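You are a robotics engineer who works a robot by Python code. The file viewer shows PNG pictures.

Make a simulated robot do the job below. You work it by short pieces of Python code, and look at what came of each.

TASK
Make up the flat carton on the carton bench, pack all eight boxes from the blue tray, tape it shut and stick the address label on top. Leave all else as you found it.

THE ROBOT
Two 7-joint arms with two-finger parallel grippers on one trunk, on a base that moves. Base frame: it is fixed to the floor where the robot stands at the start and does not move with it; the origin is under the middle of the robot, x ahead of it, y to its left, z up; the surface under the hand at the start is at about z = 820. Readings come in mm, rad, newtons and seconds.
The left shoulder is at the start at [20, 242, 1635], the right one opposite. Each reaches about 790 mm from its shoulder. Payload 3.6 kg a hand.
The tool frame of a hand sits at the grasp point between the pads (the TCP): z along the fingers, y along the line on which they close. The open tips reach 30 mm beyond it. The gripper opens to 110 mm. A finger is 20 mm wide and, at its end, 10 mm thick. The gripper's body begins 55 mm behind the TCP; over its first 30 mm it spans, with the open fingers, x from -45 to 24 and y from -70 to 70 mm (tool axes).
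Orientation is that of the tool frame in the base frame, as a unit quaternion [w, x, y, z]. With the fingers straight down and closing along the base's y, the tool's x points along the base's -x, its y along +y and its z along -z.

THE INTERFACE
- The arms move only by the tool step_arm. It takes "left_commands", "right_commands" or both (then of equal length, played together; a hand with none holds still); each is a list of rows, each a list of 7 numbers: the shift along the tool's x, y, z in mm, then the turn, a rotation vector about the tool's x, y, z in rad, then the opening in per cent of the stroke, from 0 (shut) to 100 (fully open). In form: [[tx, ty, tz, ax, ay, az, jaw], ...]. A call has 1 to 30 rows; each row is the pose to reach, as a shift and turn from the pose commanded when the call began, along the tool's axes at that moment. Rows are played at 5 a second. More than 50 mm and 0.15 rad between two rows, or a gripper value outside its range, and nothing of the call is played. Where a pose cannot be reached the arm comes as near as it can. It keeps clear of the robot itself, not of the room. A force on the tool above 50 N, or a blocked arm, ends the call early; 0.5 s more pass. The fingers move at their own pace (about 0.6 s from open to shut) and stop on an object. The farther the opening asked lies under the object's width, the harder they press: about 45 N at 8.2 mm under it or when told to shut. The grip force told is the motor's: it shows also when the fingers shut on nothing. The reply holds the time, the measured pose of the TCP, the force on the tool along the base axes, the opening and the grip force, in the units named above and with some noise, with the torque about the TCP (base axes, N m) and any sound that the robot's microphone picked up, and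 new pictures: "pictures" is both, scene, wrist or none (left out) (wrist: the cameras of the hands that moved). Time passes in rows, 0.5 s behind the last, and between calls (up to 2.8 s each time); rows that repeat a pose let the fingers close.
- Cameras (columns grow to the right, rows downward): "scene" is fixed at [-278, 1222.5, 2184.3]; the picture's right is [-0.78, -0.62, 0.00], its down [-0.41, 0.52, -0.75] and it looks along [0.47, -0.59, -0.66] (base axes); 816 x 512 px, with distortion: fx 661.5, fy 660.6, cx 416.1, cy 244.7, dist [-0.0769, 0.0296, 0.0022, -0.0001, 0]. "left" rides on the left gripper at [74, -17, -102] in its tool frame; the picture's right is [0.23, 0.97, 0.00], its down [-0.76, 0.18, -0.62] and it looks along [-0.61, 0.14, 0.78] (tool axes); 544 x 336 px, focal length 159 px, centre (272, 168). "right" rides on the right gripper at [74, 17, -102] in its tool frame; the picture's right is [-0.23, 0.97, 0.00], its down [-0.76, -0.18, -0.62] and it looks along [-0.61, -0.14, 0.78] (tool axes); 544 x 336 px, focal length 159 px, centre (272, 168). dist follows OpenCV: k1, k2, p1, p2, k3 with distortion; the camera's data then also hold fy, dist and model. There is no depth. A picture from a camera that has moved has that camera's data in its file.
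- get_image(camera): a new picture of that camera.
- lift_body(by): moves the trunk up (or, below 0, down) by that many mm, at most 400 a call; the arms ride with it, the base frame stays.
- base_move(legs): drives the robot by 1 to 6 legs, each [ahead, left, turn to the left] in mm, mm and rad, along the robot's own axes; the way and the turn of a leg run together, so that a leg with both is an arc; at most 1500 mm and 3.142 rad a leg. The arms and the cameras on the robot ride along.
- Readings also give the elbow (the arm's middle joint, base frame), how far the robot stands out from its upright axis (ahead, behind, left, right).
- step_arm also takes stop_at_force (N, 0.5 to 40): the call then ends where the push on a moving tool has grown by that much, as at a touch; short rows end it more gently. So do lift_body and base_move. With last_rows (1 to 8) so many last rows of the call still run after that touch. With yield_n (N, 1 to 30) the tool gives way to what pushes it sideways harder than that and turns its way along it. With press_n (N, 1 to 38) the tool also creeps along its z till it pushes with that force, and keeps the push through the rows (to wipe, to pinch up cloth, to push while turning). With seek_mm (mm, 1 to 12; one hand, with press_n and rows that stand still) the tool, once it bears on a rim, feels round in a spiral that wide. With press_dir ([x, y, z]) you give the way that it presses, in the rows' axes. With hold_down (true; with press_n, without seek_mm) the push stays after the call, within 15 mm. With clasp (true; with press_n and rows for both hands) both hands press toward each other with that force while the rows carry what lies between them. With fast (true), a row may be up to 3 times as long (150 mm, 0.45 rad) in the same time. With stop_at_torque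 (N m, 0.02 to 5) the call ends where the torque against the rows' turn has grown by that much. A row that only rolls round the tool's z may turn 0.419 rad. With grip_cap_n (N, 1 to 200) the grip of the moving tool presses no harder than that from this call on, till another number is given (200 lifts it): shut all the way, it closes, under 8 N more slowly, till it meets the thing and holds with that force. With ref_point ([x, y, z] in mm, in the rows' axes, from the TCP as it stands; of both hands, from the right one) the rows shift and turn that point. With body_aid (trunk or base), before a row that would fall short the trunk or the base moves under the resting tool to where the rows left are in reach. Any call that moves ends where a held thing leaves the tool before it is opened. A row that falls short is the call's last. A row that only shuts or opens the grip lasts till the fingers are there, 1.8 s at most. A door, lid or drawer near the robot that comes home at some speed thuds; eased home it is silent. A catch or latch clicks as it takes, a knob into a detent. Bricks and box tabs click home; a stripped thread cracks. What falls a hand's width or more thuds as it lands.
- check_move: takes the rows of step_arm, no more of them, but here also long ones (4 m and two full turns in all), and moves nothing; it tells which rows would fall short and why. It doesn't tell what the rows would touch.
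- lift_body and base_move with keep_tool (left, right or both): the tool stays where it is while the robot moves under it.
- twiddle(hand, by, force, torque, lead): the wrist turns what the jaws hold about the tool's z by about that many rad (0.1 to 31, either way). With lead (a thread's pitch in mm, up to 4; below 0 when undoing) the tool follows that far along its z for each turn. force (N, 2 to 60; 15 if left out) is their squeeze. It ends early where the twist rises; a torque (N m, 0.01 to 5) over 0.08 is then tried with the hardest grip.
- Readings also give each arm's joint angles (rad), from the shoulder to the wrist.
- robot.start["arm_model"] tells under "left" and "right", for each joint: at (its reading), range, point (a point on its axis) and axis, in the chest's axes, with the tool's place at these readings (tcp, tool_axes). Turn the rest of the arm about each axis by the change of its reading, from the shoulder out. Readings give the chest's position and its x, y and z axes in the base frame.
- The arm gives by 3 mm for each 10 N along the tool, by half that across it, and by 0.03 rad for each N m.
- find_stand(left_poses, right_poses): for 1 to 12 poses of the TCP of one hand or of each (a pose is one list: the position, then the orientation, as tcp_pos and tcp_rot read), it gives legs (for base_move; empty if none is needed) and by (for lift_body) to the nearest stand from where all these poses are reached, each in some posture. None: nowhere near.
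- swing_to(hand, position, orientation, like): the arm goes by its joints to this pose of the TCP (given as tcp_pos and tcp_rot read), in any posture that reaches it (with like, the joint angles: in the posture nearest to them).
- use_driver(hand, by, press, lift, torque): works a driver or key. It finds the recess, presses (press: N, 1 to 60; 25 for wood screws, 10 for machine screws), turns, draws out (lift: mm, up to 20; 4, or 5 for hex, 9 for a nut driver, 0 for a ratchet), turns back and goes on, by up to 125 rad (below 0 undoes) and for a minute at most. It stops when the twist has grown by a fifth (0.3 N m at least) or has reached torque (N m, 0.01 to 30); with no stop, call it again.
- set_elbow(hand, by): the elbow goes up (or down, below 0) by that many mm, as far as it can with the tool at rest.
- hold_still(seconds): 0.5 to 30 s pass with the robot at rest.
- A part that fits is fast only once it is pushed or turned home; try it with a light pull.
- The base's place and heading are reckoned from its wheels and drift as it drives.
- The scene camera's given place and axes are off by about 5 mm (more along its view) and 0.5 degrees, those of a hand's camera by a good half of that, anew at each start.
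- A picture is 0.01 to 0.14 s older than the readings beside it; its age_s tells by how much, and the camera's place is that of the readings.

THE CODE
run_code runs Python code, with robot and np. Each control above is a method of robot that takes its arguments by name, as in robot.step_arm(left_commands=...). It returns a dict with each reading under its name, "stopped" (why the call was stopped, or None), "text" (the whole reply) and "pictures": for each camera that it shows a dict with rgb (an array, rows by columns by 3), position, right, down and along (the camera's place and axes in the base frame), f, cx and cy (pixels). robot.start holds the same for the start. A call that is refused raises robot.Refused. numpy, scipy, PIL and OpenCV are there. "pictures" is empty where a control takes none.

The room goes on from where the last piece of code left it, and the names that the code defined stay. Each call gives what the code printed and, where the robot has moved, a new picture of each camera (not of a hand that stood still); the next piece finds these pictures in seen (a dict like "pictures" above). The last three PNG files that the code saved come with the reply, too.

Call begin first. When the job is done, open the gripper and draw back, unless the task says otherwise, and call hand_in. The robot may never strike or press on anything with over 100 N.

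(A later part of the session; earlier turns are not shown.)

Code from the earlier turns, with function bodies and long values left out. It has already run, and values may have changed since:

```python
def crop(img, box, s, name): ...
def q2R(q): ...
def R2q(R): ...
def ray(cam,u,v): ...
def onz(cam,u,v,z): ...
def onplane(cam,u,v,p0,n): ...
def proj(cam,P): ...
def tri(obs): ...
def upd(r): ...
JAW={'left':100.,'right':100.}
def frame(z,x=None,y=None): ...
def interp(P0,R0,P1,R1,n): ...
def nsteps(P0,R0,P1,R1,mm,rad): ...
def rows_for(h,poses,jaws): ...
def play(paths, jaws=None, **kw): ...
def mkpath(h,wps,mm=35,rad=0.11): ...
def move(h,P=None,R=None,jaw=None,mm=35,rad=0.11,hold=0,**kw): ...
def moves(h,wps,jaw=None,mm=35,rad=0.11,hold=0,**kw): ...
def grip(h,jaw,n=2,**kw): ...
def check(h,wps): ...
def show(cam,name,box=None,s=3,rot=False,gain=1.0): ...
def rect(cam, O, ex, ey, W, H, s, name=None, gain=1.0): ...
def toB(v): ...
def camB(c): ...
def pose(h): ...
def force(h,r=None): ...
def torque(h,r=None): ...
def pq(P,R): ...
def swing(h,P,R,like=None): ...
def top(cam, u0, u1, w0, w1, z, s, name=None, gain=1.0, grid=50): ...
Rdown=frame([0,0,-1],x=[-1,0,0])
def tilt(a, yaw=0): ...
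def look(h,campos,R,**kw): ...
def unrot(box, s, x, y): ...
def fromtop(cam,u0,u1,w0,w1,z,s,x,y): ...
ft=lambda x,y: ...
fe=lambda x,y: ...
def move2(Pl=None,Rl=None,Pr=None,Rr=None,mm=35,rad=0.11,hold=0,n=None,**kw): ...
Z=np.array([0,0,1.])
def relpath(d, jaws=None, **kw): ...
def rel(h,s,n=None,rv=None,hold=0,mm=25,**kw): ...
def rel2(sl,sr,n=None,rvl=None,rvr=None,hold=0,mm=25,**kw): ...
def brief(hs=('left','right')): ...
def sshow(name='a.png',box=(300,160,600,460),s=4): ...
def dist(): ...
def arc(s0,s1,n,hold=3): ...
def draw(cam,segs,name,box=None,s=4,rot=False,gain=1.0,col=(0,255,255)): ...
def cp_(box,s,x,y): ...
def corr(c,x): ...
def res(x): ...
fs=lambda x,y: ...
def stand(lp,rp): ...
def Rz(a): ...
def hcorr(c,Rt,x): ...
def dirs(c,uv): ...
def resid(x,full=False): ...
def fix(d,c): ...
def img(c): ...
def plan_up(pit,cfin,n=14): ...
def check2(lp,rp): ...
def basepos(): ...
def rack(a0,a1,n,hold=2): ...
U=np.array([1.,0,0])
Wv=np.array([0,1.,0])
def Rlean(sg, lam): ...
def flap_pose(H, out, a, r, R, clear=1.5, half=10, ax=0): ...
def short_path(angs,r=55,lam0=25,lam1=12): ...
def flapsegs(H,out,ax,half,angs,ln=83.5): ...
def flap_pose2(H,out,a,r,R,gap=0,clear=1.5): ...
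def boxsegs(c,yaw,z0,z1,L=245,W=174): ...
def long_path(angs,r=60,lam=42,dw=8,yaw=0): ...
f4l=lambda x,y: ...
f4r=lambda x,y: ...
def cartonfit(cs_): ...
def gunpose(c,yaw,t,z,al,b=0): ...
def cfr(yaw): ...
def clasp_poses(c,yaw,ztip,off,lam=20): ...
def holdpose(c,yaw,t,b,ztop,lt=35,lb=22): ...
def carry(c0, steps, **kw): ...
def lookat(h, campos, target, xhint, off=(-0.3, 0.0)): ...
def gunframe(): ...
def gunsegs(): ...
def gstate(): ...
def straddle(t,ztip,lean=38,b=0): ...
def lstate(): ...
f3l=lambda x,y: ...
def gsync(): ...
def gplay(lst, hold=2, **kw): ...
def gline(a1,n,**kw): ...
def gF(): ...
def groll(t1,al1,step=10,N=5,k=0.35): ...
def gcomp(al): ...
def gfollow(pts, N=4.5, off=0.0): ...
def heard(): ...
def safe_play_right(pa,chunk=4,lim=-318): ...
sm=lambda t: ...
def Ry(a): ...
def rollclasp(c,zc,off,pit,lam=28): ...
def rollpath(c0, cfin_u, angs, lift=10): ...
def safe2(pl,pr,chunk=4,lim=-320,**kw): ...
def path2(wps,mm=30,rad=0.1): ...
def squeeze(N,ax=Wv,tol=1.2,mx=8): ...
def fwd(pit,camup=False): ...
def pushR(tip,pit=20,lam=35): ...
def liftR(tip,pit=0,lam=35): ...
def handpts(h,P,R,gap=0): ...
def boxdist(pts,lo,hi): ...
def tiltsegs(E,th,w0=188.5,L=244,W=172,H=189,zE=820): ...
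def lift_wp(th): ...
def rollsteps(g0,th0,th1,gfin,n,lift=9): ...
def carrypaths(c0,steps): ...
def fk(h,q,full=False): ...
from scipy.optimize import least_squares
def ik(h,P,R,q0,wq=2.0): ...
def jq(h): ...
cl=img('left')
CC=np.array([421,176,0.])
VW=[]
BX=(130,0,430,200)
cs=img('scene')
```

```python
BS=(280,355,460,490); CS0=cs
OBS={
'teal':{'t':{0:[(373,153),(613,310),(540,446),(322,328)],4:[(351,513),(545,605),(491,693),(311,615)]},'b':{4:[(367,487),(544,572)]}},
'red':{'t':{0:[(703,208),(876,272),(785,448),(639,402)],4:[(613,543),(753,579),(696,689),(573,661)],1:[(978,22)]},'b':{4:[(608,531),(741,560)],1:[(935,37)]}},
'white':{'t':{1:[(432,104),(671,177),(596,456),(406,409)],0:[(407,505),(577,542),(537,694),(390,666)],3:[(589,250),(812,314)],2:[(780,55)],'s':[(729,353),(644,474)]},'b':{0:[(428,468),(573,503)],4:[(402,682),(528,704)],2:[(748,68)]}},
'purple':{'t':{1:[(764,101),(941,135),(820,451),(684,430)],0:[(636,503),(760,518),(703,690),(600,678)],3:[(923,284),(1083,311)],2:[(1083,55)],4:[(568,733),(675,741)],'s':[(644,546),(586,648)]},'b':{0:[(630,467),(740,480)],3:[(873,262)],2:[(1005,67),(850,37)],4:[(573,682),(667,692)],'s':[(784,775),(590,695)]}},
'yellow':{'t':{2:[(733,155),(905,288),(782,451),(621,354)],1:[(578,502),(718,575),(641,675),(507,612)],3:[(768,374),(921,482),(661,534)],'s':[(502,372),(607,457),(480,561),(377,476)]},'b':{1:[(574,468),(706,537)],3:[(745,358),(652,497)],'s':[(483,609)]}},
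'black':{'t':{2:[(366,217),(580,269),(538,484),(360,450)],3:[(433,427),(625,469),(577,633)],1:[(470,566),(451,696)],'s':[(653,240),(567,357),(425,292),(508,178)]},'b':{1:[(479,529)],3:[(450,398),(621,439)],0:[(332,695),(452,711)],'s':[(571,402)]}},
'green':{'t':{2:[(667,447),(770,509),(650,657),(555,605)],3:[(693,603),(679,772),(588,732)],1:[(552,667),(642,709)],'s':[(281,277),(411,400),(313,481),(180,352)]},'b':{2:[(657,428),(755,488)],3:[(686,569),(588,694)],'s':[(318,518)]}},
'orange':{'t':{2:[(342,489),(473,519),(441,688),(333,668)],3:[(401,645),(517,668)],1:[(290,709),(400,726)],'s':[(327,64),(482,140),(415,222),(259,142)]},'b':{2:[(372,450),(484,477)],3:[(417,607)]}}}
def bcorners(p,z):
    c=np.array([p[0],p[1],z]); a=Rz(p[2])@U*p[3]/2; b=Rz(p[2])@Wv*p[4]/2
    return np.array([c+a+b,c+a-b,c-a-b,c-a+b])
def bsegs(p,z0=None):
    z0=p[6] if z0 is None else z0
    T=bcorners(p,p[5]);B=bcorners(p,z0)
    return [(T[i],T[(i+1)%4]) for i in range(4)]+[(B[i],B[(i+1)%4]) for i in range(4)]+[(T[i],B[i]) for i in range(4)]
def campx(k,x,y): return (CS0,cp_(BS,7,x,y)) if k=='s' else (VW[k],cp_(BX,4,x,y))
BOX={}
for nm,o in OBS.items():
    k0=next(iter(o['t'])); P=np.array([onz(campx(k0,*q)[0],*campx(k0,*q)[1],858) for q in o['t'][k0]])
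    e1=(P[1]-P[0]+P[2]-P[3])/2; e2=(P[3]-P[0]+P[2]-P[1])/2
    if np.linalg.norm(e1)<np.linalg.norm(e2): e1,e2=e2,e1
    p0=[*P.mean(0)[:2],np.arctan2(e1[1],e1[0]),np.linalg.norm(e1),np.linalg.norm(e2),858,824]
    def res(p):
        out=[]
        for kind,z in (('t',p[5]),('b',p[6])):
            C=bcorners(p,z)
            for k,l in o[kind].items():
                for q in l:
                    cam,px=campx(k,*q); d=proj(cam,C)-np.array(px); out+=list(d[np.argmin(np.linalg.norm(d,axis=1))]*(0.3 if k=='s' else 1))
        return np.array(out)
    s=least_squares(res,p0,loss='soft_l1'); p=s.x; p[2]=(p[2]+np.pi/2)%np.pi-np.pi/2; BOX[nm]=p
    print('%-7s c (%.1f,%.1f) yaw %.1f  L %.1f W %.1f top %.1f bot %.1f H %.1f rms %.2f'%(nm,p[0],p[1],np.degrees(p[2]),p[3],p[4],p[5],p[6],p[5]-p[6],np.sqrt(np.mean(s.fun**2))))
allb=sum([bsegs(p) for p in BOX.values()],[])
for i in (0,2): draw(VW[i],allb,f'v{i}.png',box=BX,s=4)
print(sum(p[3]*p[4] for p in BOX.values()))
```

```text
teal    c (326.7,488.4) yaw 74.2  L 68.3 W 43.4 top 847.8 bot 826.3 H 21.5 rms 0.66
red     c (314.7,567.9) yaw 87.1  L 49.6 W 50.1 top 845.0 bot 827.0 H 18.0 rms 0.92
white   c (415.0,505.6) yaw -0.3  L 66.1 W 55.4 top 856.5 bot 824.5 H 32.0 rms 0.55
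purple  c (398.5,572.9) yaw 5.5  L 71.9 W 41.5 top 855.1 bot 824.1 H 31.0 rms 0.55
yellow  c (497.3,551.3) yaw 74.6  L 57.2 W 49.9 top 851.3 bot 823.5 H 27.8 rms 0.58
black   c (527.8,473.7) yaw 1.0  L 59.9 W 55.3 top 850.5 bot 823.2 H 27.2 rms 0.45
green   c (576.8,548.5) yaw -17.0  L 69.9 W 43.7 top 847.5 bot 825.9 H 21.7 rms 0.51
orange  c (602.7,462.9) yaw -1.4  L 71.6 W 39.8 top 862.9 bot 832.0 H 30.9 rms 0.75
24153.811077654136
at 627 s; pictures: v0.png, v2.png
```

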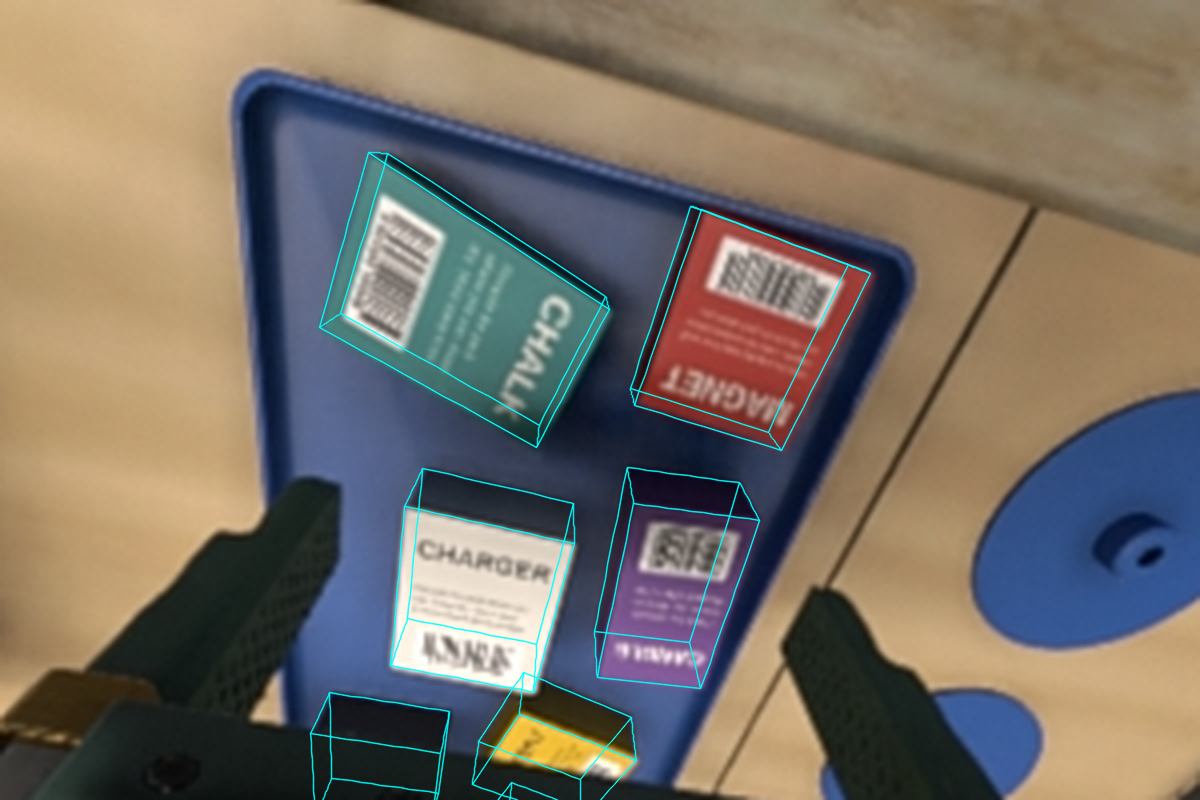

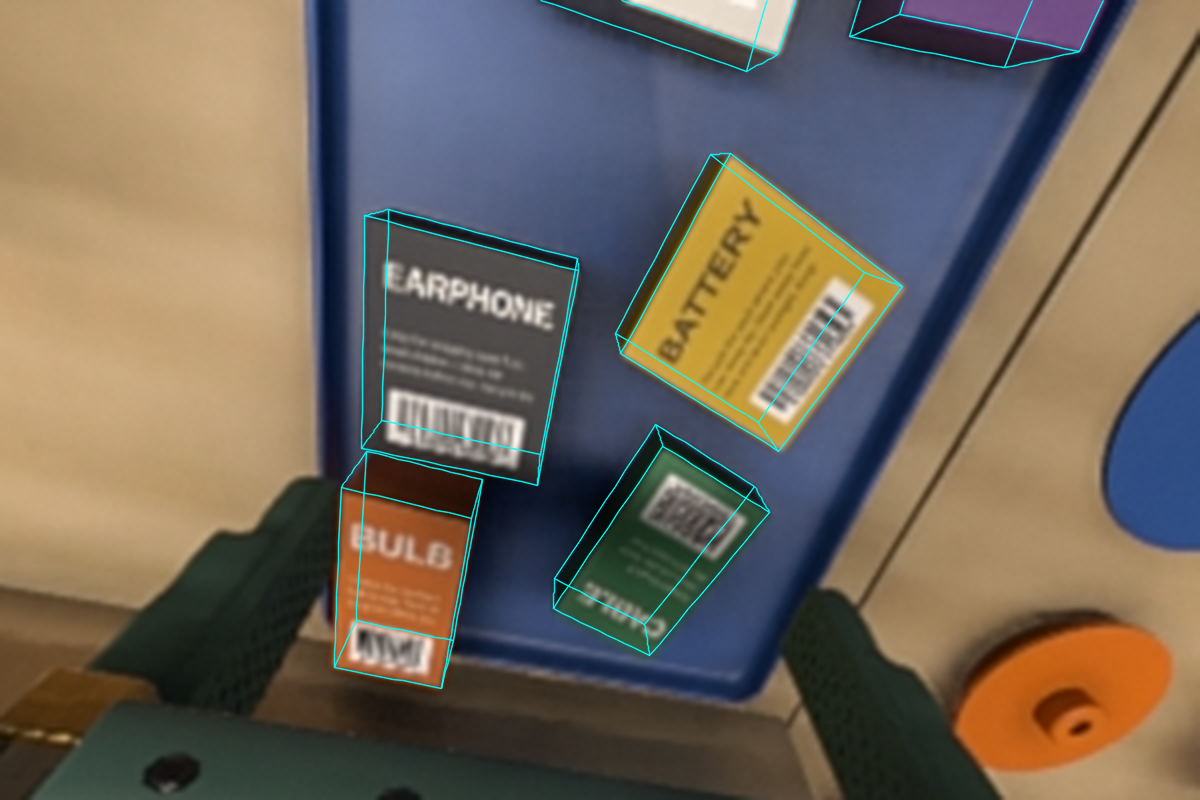

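```python
for p in BOX.values(): p[6]=824
allb=sum([bsegs(p) for p in BOX.values()],[])
draw(CS0,allb,'s.png',box=BS,s=7)
# tray rim: outer top corners
print('rim near-right',tri([(VW[0],*cp_(BX,4,243,80)),(VW[4],*cp_(BX,4,250,448))]))
print('rim near-left',tri([(VW[0],*cp_(BX,4,912,255)),(VW[4],*cp_(BX,4,788,550))]))
print('bench edge/seam',tri([(VW[0],*cp_(BX,4,1035,205)),(VW[4],*cp_(BX,4,890,507))]))
top(VW[0],265,470,400,640,832,4,'t.png',grid=20)
cr=img('right'); draw(cr,boxsegs(CC,0,925,1009,L=242,W=169),'r.png',box=(250,0,544,200),s=4,gain=1.4)
```

```text
rim near-right (array([290.295, 425.435, 830.17 ]), [0.7, 0.7])
rim near-left (array([284.537, 608.813, 829.214]), [0.9, 0.9])
bench edge/seam (array([265.211, 642.563, 817.292]), [0.6, 0.6])
at 627 s; pictures: s.png, t.png, r.png
```

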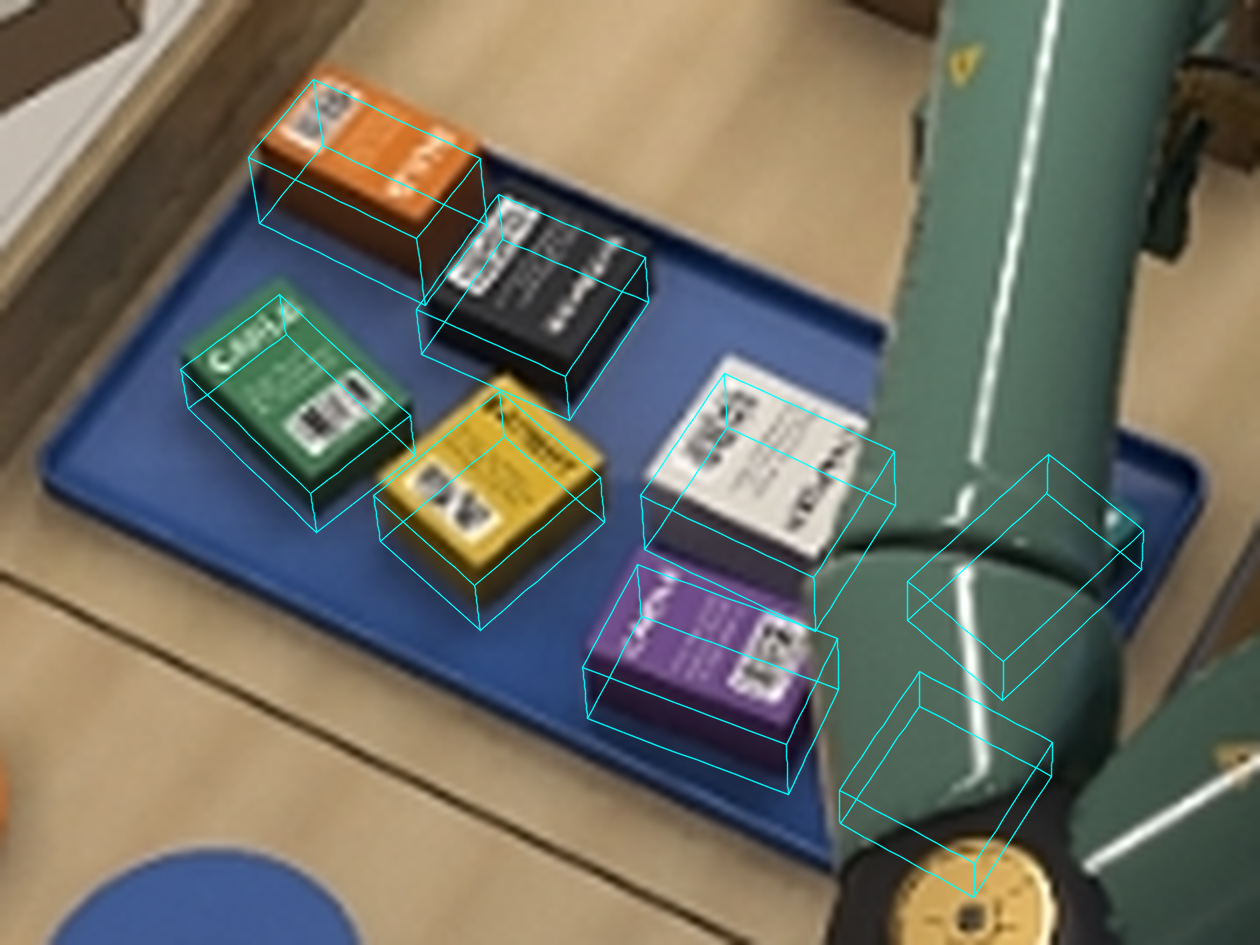

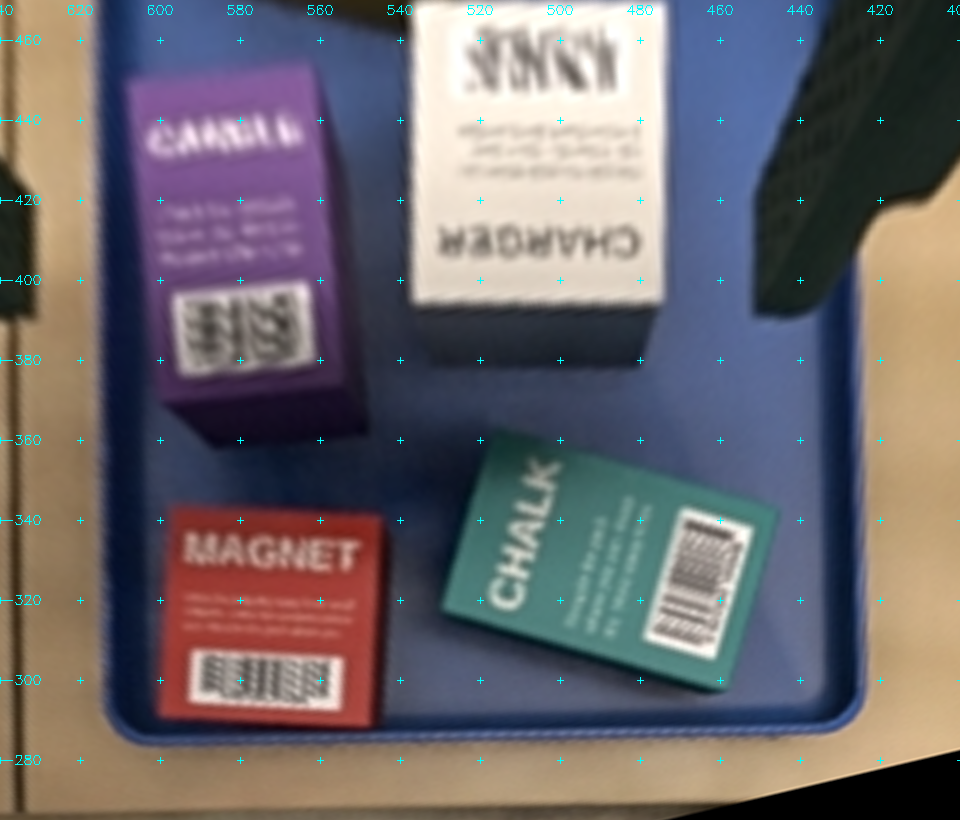

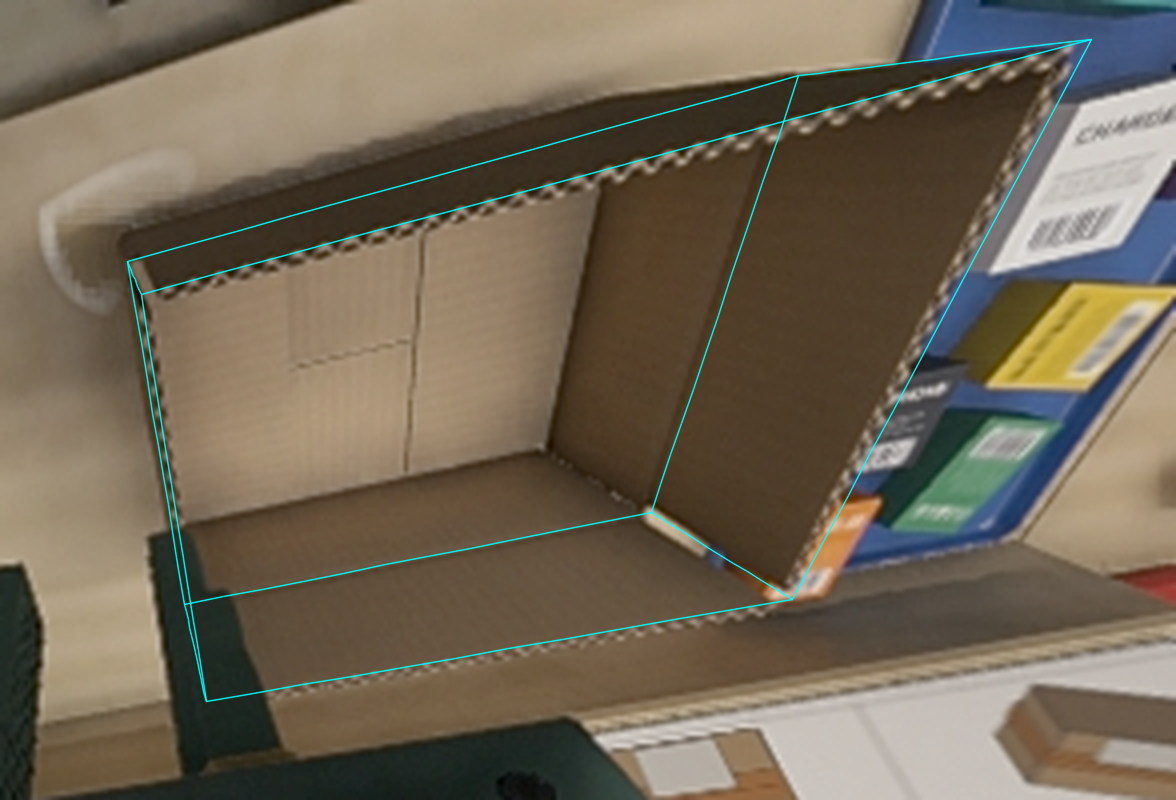

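```python
JAW['left']=JAW['right']=30
move2((380,420,1110),Rdown,(380,60,1120),Rdown)
r=upd(robot.base_move(legs=[[20,-70,0]])); r=upd(robot.lift_body(by=70,keep_tool='both')); print(basepos()); brief()
move2((421,297,1075),Rdown,(421,55,1075),Rdown,hold=1); brief()
cl=img('left'); cr=img('right')
draw(cl,boxsegs(CC,0,921,1005,L=242,W=169),'l.png',box=(0,0,330,210),s=4,gain=1.4); draw(cr,boxsegs(CC,0,921,1005,L=242,W=169),'r.png',box=(214,0,544,210),s=4,gain=1.4)
```

```text
(array([-10.9, 212.5]), 0.001, array([   8.,  213., 1326.]))
left [ 401.5  349.3 1109.5] z [-0. -0. -1.] x [-1.  0.  0.] F [-0.6 -0.2  0.2] T [ 0.01 -0.    0.  ] gap 32.8 gf 0.0 elb [ 285.  606. 1237.]
right [ 401.3   -7.1 1118.7] z [ 0.  0. -1.] x [-1. -0. -0.] F [-0.3 -1.1 -0.7] T [ 0.01  0.02 -0.02] gap 32.3 gf 0.0 elb [ 245. -246. 1250.]
    ['stops so far: 2']
left [ 419.4  299.5 1075.4] z [-0. -0. -1.] x [-1.  0.  0.] F [ 1.1 -0.1  1. ] T [-0.02  0.    0.03] gap 32.8 gf 0.1 elb [ 294.  553. 1211.]
right [ 419.6   54.9 1076.3] z [-0.  0. -1.] x [-1. -0.  0.] F [1.  0.  0.3] T [ 0.01 -0.01 -0.02] gap 32.3 gf 0.1 elb [ 273. -191. 1226.]
    ['stops so far: 2']
at 633 s; pictures: scene, right, left, l.png, r.png
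```

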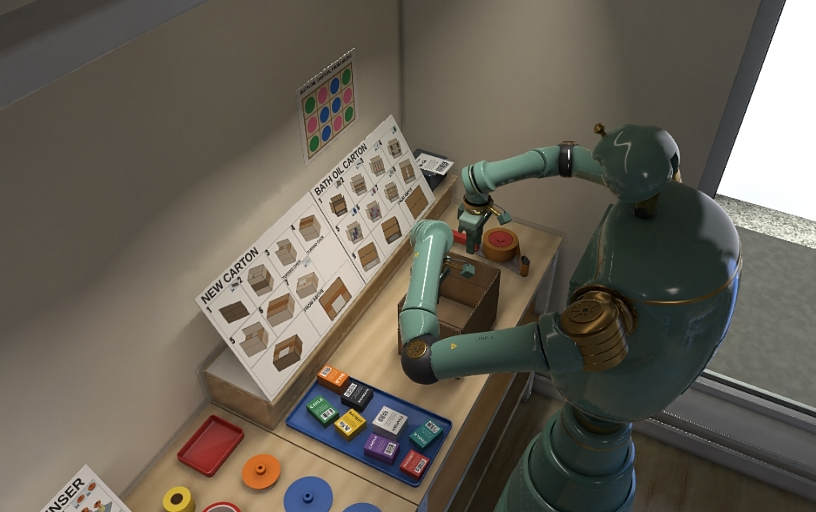

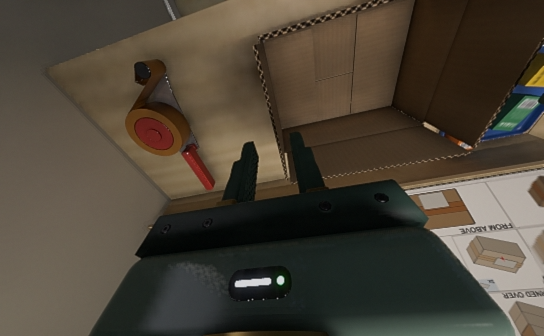

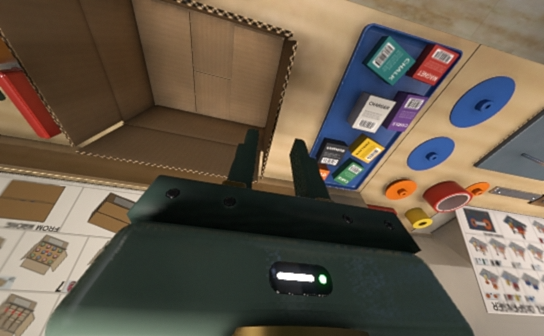

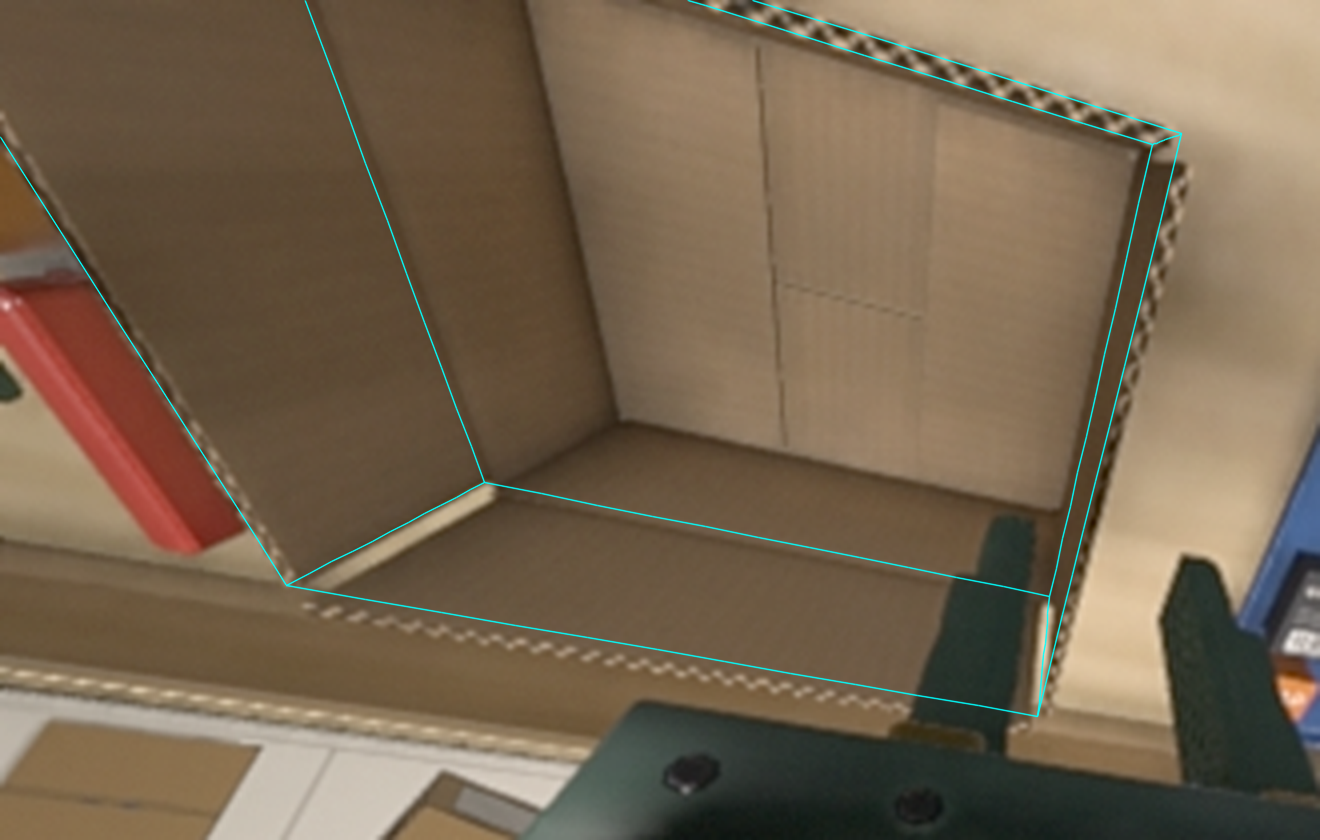

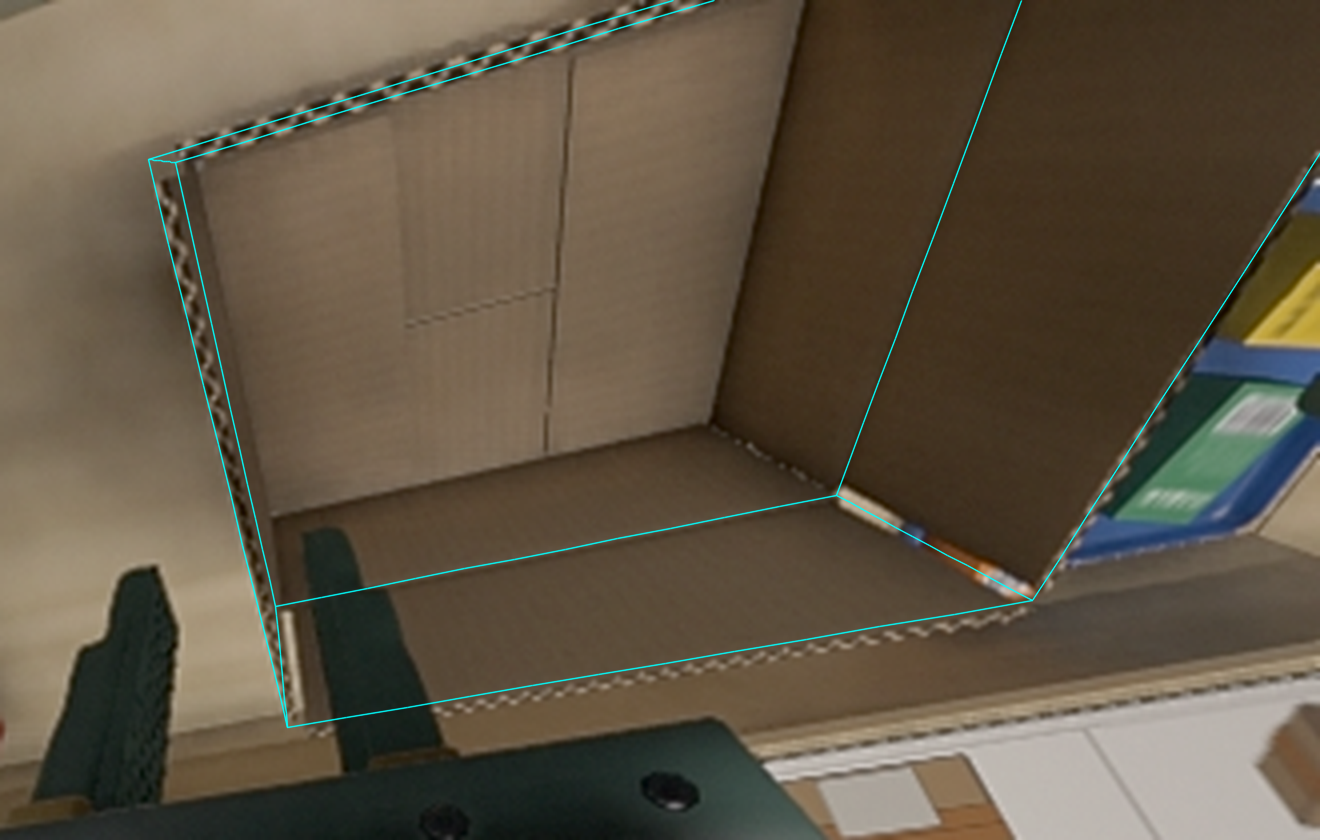

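```python
r=move2((422,298.5,997),Rdown,(422,56.5,997),Rdown,mm=15,hold=2); brief()
JAW['left']=JAW['right']=10; rel2(Z*0,Z*0,n=1,hold=1)
JAW['left']=JAW['right']=0; rel2(Z*0,Z*0,n=1,hold=3); brief()
z0=(pose('left')[0][2]+pose('right')[0][2])/2
rel2(Z*9,Z*9,n=2)
d=np.array([-34,67.5,0]); rel2(d,d,n=8,hold=1)
rel2(-Z*6,-Z*6,n=2,hold=1)
for k in range(6):
    rel2(-Z*1.3,-Z*1.3,n=1,hold=2)
    f=force('left')[2]+force('right')[2]; print(k,pose('left')[0].round(1),pose('right')[0].round(1),force('left').round(1),force('right').round(1))
    if f>1.0: break
CC=(pose('left')[0]+pose('right')[0])/2; CC[2]=0; print(CC)
JAW['left']=JAW['right']=25
rel2(Z*0,Z*0,n=1,hold=3)
rel2(Z*85,Z*85,hold=1); brief()
cl=img('left'); cr=img('right')
draw(cl,boxsegs(CC,0,921,1005,L=242,W=169),'l.png',box=(0,0,330,210),s=4,gain=1.4); draw(cr,boxsegs(CC,0,921,1005,L=242,W=169),'r.png',box=(214,0,544,210),s=4,gain=1.4)
```

```text
left [423.7 296.9 996.6] z [ 0. -0. -1.] x [-1.  0. -0.] F [ 0.9 -0.1 -0.1] T [ 0.01 -0.01  0.  ] gap 32.8 gf 0.0 elb [ 272.  546. 1154.]
right [424.8  56.7 995.4] z [-0.  0. -1.] x [-1. -0.  0.] F [ 0.1 -0.   1.2] T [0.   0.02 0.  ] gap 32.3 gf 0.1 elb [ 255. -180. 1174.]
    ['stops so far: 2']
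left [423.1 297.5 997.4] z [ 0.    0.01 -1.  ] x [-1. -0. -0.] F [0.2 2.  1.2] T [0.12 0.03 0.17] gap 2.5 gf 42.4 elb [ 277.  542. 1156.]
right [423.5  54.9 994.7] z [ 0.01 -0.   -1.  ] x [-1.   -0.   -0.01] F [-1.2 -1.9 -0.1] T [-0.16  0.03  0.08] gap 2.7 gf 45.5 elb [ 252. -180. 1174.]
    ['stops so far: 2']
0 [389.7 364.1 998.1] [389.2 121.3 997. ] [ 0.2  3.7 -0.5] [ 0.2 -3.9 -1.2]
1 [389.6 364.1 997.9] [388.9 121.9 998. ] [ 0.1  3.2 -0.6] [-1.1 -3.1 -0.2]
2 [390.4 363.  998.5] [390.1 120.9 997.4] [-0.3  1.9  0.9] [-0.9 -4.4 -1. ]
3 [389.8 362.7 998.4] [389.1 121.  996.6] [1.9 2.2 6. ] [-0.2 -4.   3.7]
[389.455 241.862   0.   ]
left [ 389.2  363.1 1078.2] z [ 0.01 -0.   -1.  ] x [-1.   -0.   -0.01] F [-0.1 -0.4 -0.7] T [-0.   -0.01  0.01] gap 27.9 gf 0.0 elb [ 267.  622. 1213.]
right [ 392.3  120.4 1081.2] z [ 0. -0. -1.] x [-1. -0. -0.] F [-0.   0.3  0.2] T [0.03 0.03 0.  ] gap 27.6 gf 0.0 elb [ 300. -148. 1224.]
    ['stops so far: 2']
at 647 s; pictures: scene, right, left, l.png, r.png
```

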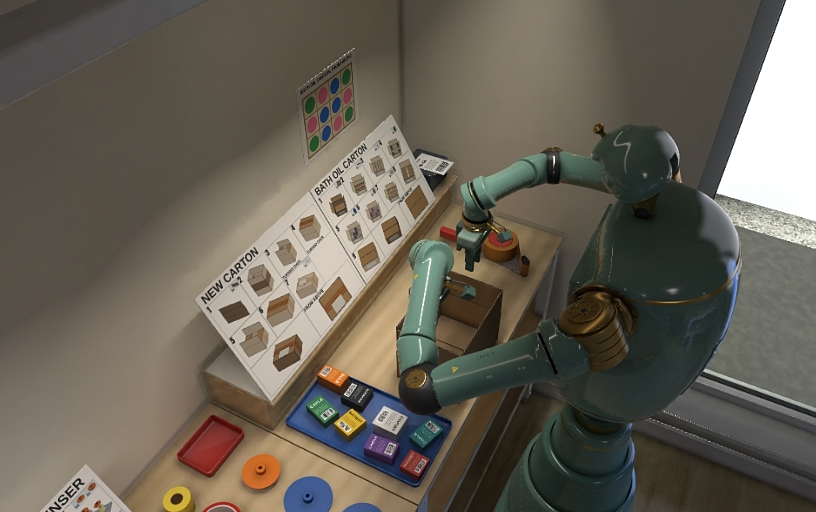

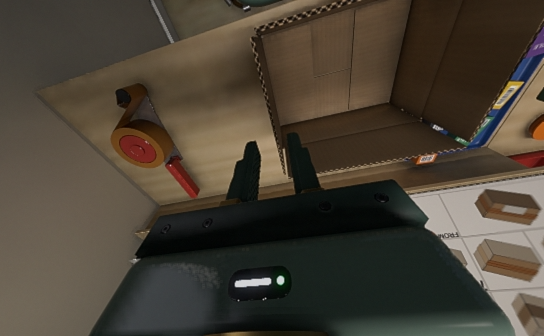

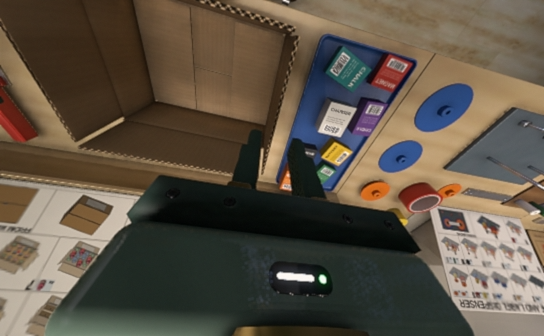

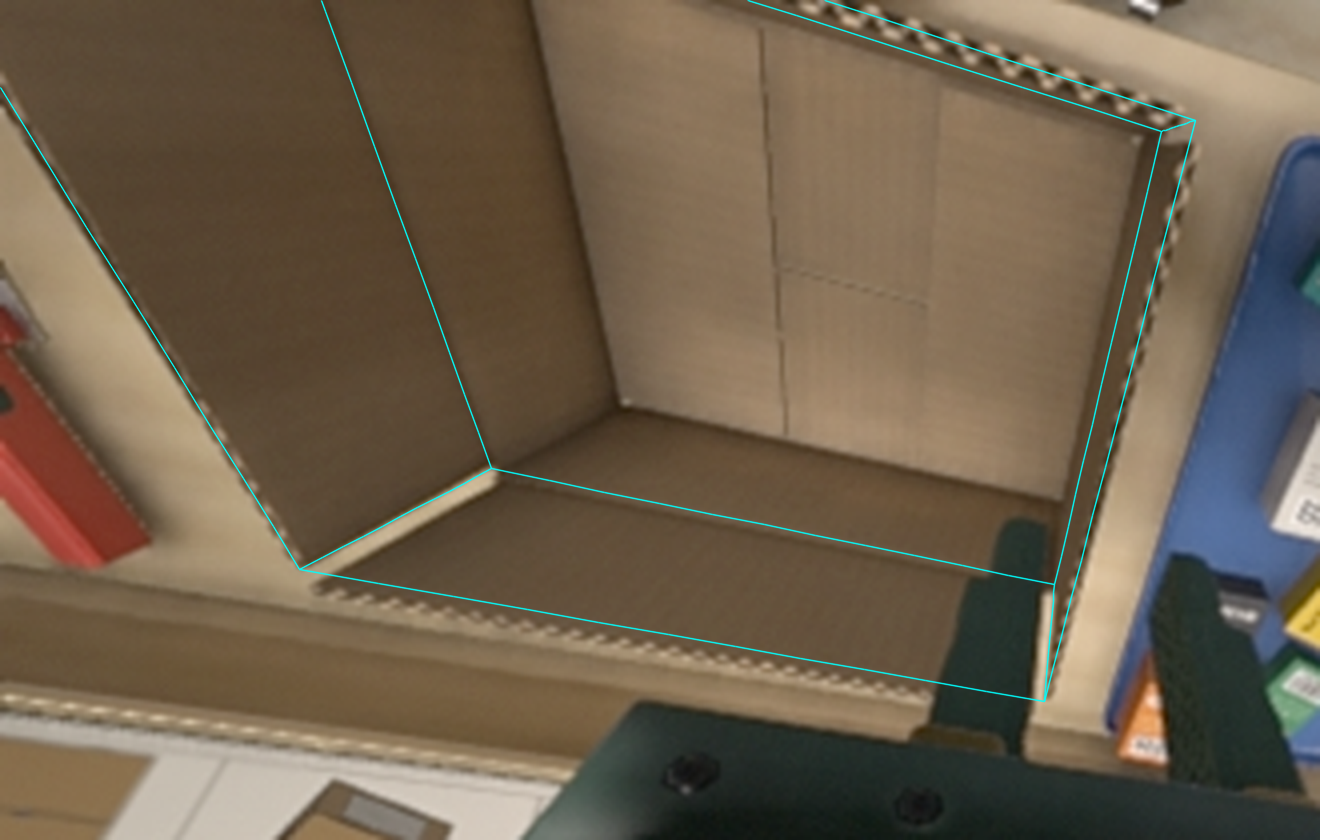

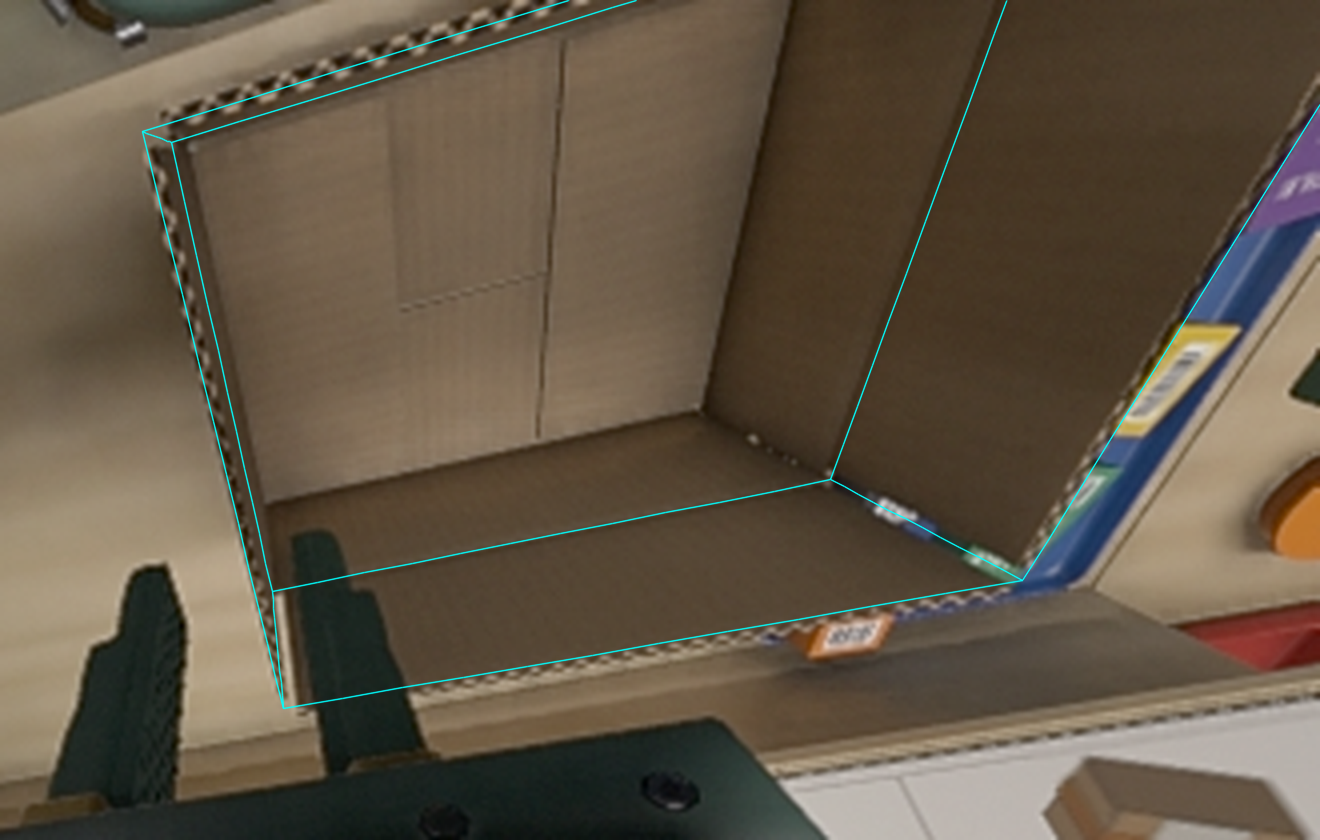

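```python
def flare(ph,r=62,lam=35,dz=0):
    out={}; p=np.radians(ph)
    for h,sg in (('left',1),('right',-1)):
        R=Rlean(sg,np.radians(lam))
        corner=CC+U*sg*(84.5+r*np.sin(p)-1.5*np.cos(p))+Z*(925+r*np.cos(p)+dz)
        tip=corner-R[:,0]*10-U*sg*11.2
        out[h]=(tip-30*R[:,2],R)
    return out
JAW['left']=JAW['right']=2
up=flare(-10,dz=60); st0=flare(-10); 
seq=[up,st0,flare(20),flare(48)]
print(check2([s['left'] for s in seq],[s['right'] for s in seq]))
for s_ in seq: print(np.linalg.norm(handpts('left',*s_['left'])[:,None]-handpts('right',*s_['right'])[None],axis=2).min().round(), boxdist(handpts('left',*s_['left']),(CC[0]-84,CC[1]+119,820),(CC[0]+84,CC[1]+123,1006)).round())
ok=safe2(*path2([{h:(up[h][0]+Z*15+Wv*sg*40,up[h][1]) for h,sg in (('left',1),('right',-1))},up]),chunk=10)
r=move2(*st0['left'],*st0['right'],mm=15,hold=1); brief()
```

```text
every row is in reach
19.0 86.0
19.0 35.0
47.0 33.0
97.0 28.0
left [ 447.7  250.9 1016.2] z [ 0.   -0.58 -0.82] x [ 0.    0.82 -0.58] F [-1.1  0.4  0.2] T [-0.02 -0.02  0.01] gap 1.7 gf 0.0 elb [ 217.  513. 1085.]
right [ 327.9  233.2 1016.3] z [-0.    0.57 -0.82] x [-0.   -0.82 -0.57] F [0.2 0.8 0.6] T [-0.    0.03 -0.04] gap 2.9 gf 0.0 elb [ 188. -106. 1068.]
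    ['stops so far: 2']
at 653 s; pictures: scene, right, left
```

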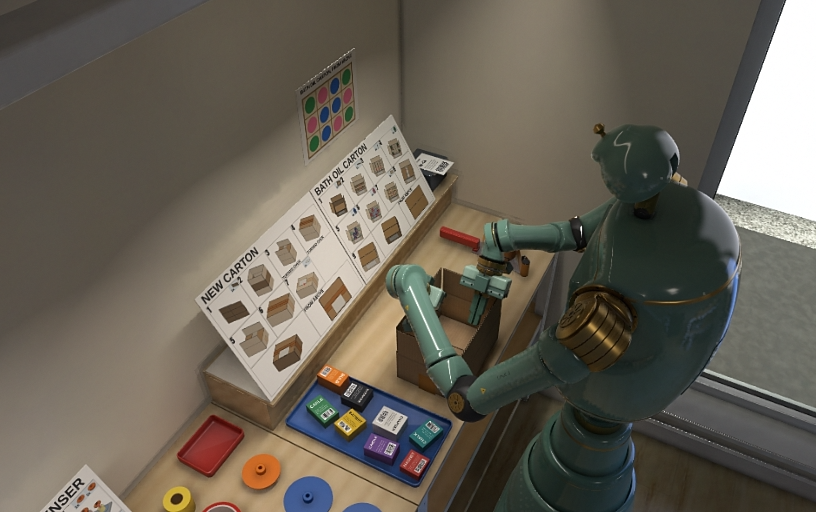

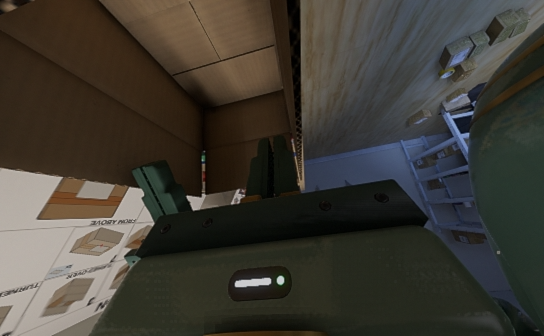

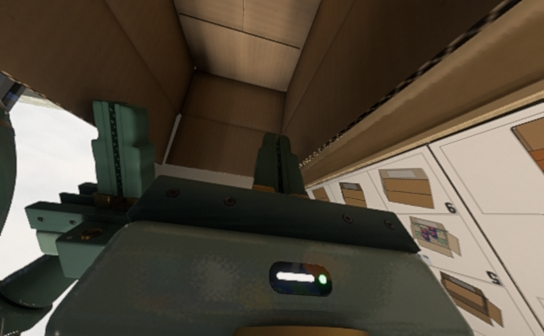

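```python
def flaregoto(angs):
    s=[flare(a) for a in angs]; s+=[s[-1]]*2
    r=play({h:[x[h] for x in s] for h in ('left','right')}); brief()
flaregoto(np.arange(-6,26,3.))
cs=img('scene'); draw(cs,boxsegs(CC,0,820,925,L=244,W=172),'s.png',box=(360,230,540,420),s=5,gain=1.3)
```

```text
left [ 484.3  250.2 1013.4] z [-0.01 -0.57 -0.82] x [-0.    0.82 -0.57] F [-5.   0.9  3.8] T [-0.02  0.07 -0.05] gap 0.7 gf 0.0 elb [ 242.  498. 1105.]
right [ 293.5  232.8 1013.1] z [ 0.    0.58 -0.82] x [-0.   -0.82 -0.58] F [4.7 0.2 4.9] T [ 0.04 -0.07 -0.04] gap 2.3 gf 0.1 elb [ 166. -110. 1060.]
    ['stops so far: 2']
at 656 s; pictures: scene, right, left, s.png
```

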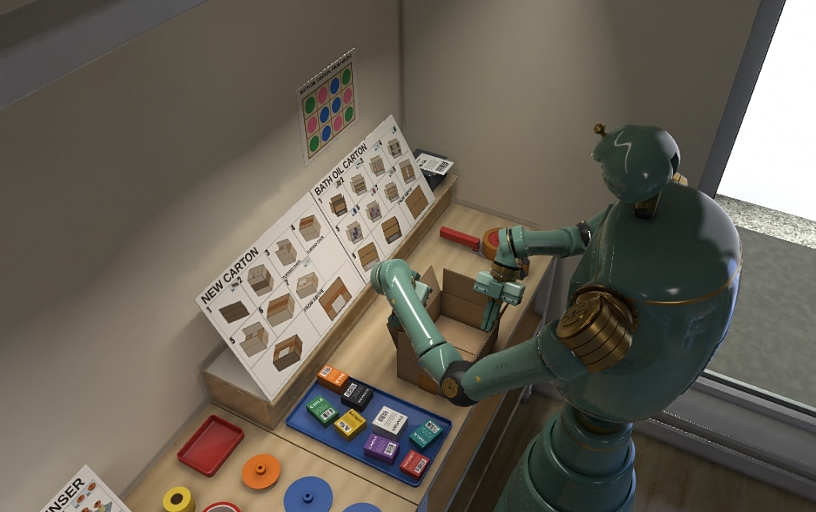

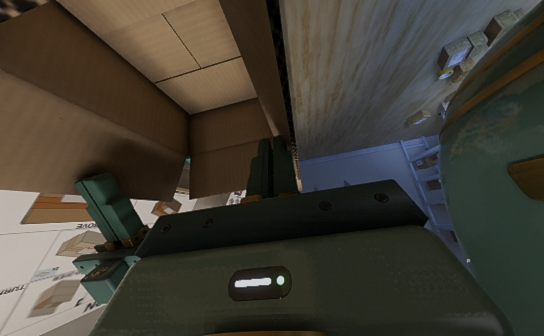

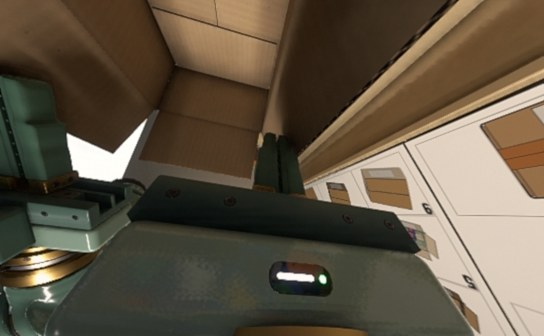

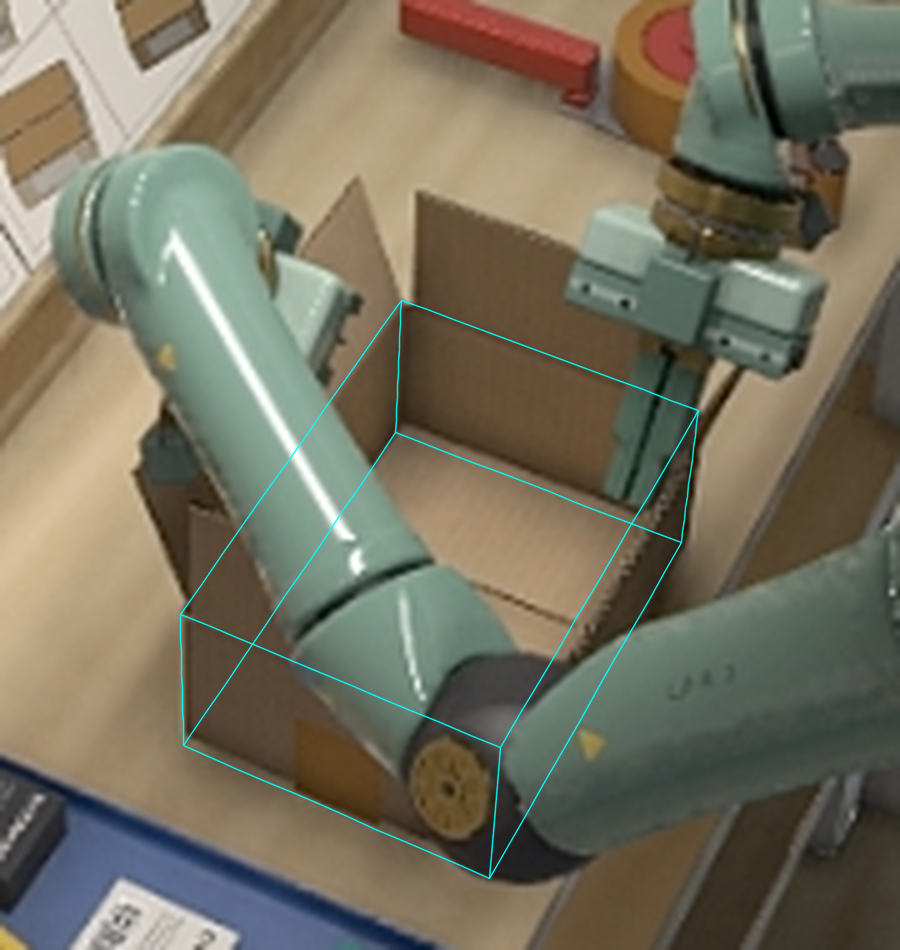

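```python
flaregoto(np.arange(28,53,3.))
flaregoto(np.arange(48,-1,-6.))
e=flare(0,dz=90)
move2(e['left'][0]+Wv*50,e['left'][1],e['right'][0]-Wv*50,e['right'][1])
ok=safe2(*path2([{'left':(np.array([360,330,1110.]),Rdown),'right':(np.array([360,20,1130.]),Rdown)}]),chunk=8)
JAW['left']=80
move('left',(350,260,1085),Rdown,hold=1); brief()
cl=img('left'); cr=img('right')
def flapsegs(c,yaw,aL,aS):
    tv,bv=cfr(yaw); s=[]; c=np.array([c[0],c[1],0.])
    for sg,a in zip((1,-1),aL):
        H=c+bv*sg*84.5+Z*925; d=(Z*np.cos(np.radians(a))-bv*sg*np.sin(np.radians(a)))*83.5
        s+=[(H-tv*118,H+tv*118),(H-tv*118+d,H+tv*118+d),(H-tv*118,H-tv*118+d),(H+tv*118,H+tv*118+d)]
    for sg,a in zip((1,-1),aS):
        H=c+tv*sg*121+Z*921.5; d=(Z*np.cos(np.radians(a))-tv*sg*np.sin(np.radians(a)))*83.5
        s+=[(H-bv*81,H+bv*81),(H-bv*81+d,H+bv*81+d),(H-bv*81,H-bv*81+d),(H+bv*81,H+bv*81+d)]
    return s
def floorsegs(c,yaw,z=826.5,L=239,W=166): return boxsegs(c,yaw,z,z,L=L,W=W)
sg=flapsegs(CC,0,(-22,-22),(0,0))+floorsegs(CC,0)
draw(cl,sg,'l.png',box=(40,0,480,220),s=3,gain=1.4)
cs=img('scene'); draw(cs,sg,'s.png',box=(360,230,540,420),s=5,gain=1.3)
```

```text
left [513.  251.7 995.2] z [ 0.01 -0.58 -0.82] x [-0.    0.82 -0.58] F [-0.3  0.2  7.3] T [-0.06 -0.03  0.  ] gap 1.4 gf 0.0 elb [ 253.  484. 1111.]
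right [267.1 231.4 994.6] z [-0.    0.57 -0.82] x [-0.   -0.82 -0.57] F [ 0.9 -1.4  6.5] T [0.02 0.03 0.  ] gap 2.8 gf 0.0 elb [ 144. -117. 1046.]
    ['stops so far: 2']
left [ 462.2  251.7 1012.5] z [-0.   -0.57 -0.82] x [ 0.    0.82 -0.57] F [-0.8  0.2 -1.1] T [ 0.01  0.02 -0.03] gap 1.4 gf 0.2 elb [ 230.  503. 1090.]
right [ 317.   235.1 1014.2] z [-0.01  0.57 -0.82] x [ 0.   -0.82 -0.57] F [-0.6 -0.2  0.1] T [-0.02 -0.02 -0.03] gap 2.9 gf 0.1 elb [ 182. -106. 1065.]
    ['stops so far: 2']
left [ 351.7  259.3 1084. ] z [-0.  0. -1.] x [-1.  0.  0.] F [-0.8  0.1 -0.4] T [ 0.01  0.03 -0.04] gap 88.4 gf 0.1 elb [ 312.  542. 1228.]
right [ 358.6   20.8 1128. ] z [-0. -0. -1.] x [-1.   -0.01  0.  ] F [-1.4  0.3 -0.3] T [ 0.03 -0.01  0.  ] gap 2.9 gf 0.1 elb [ 249. -244. 1270.]
    ['stops so far: 2']
at 668 s; pictures: scene, right, left, l.png, s.png
```

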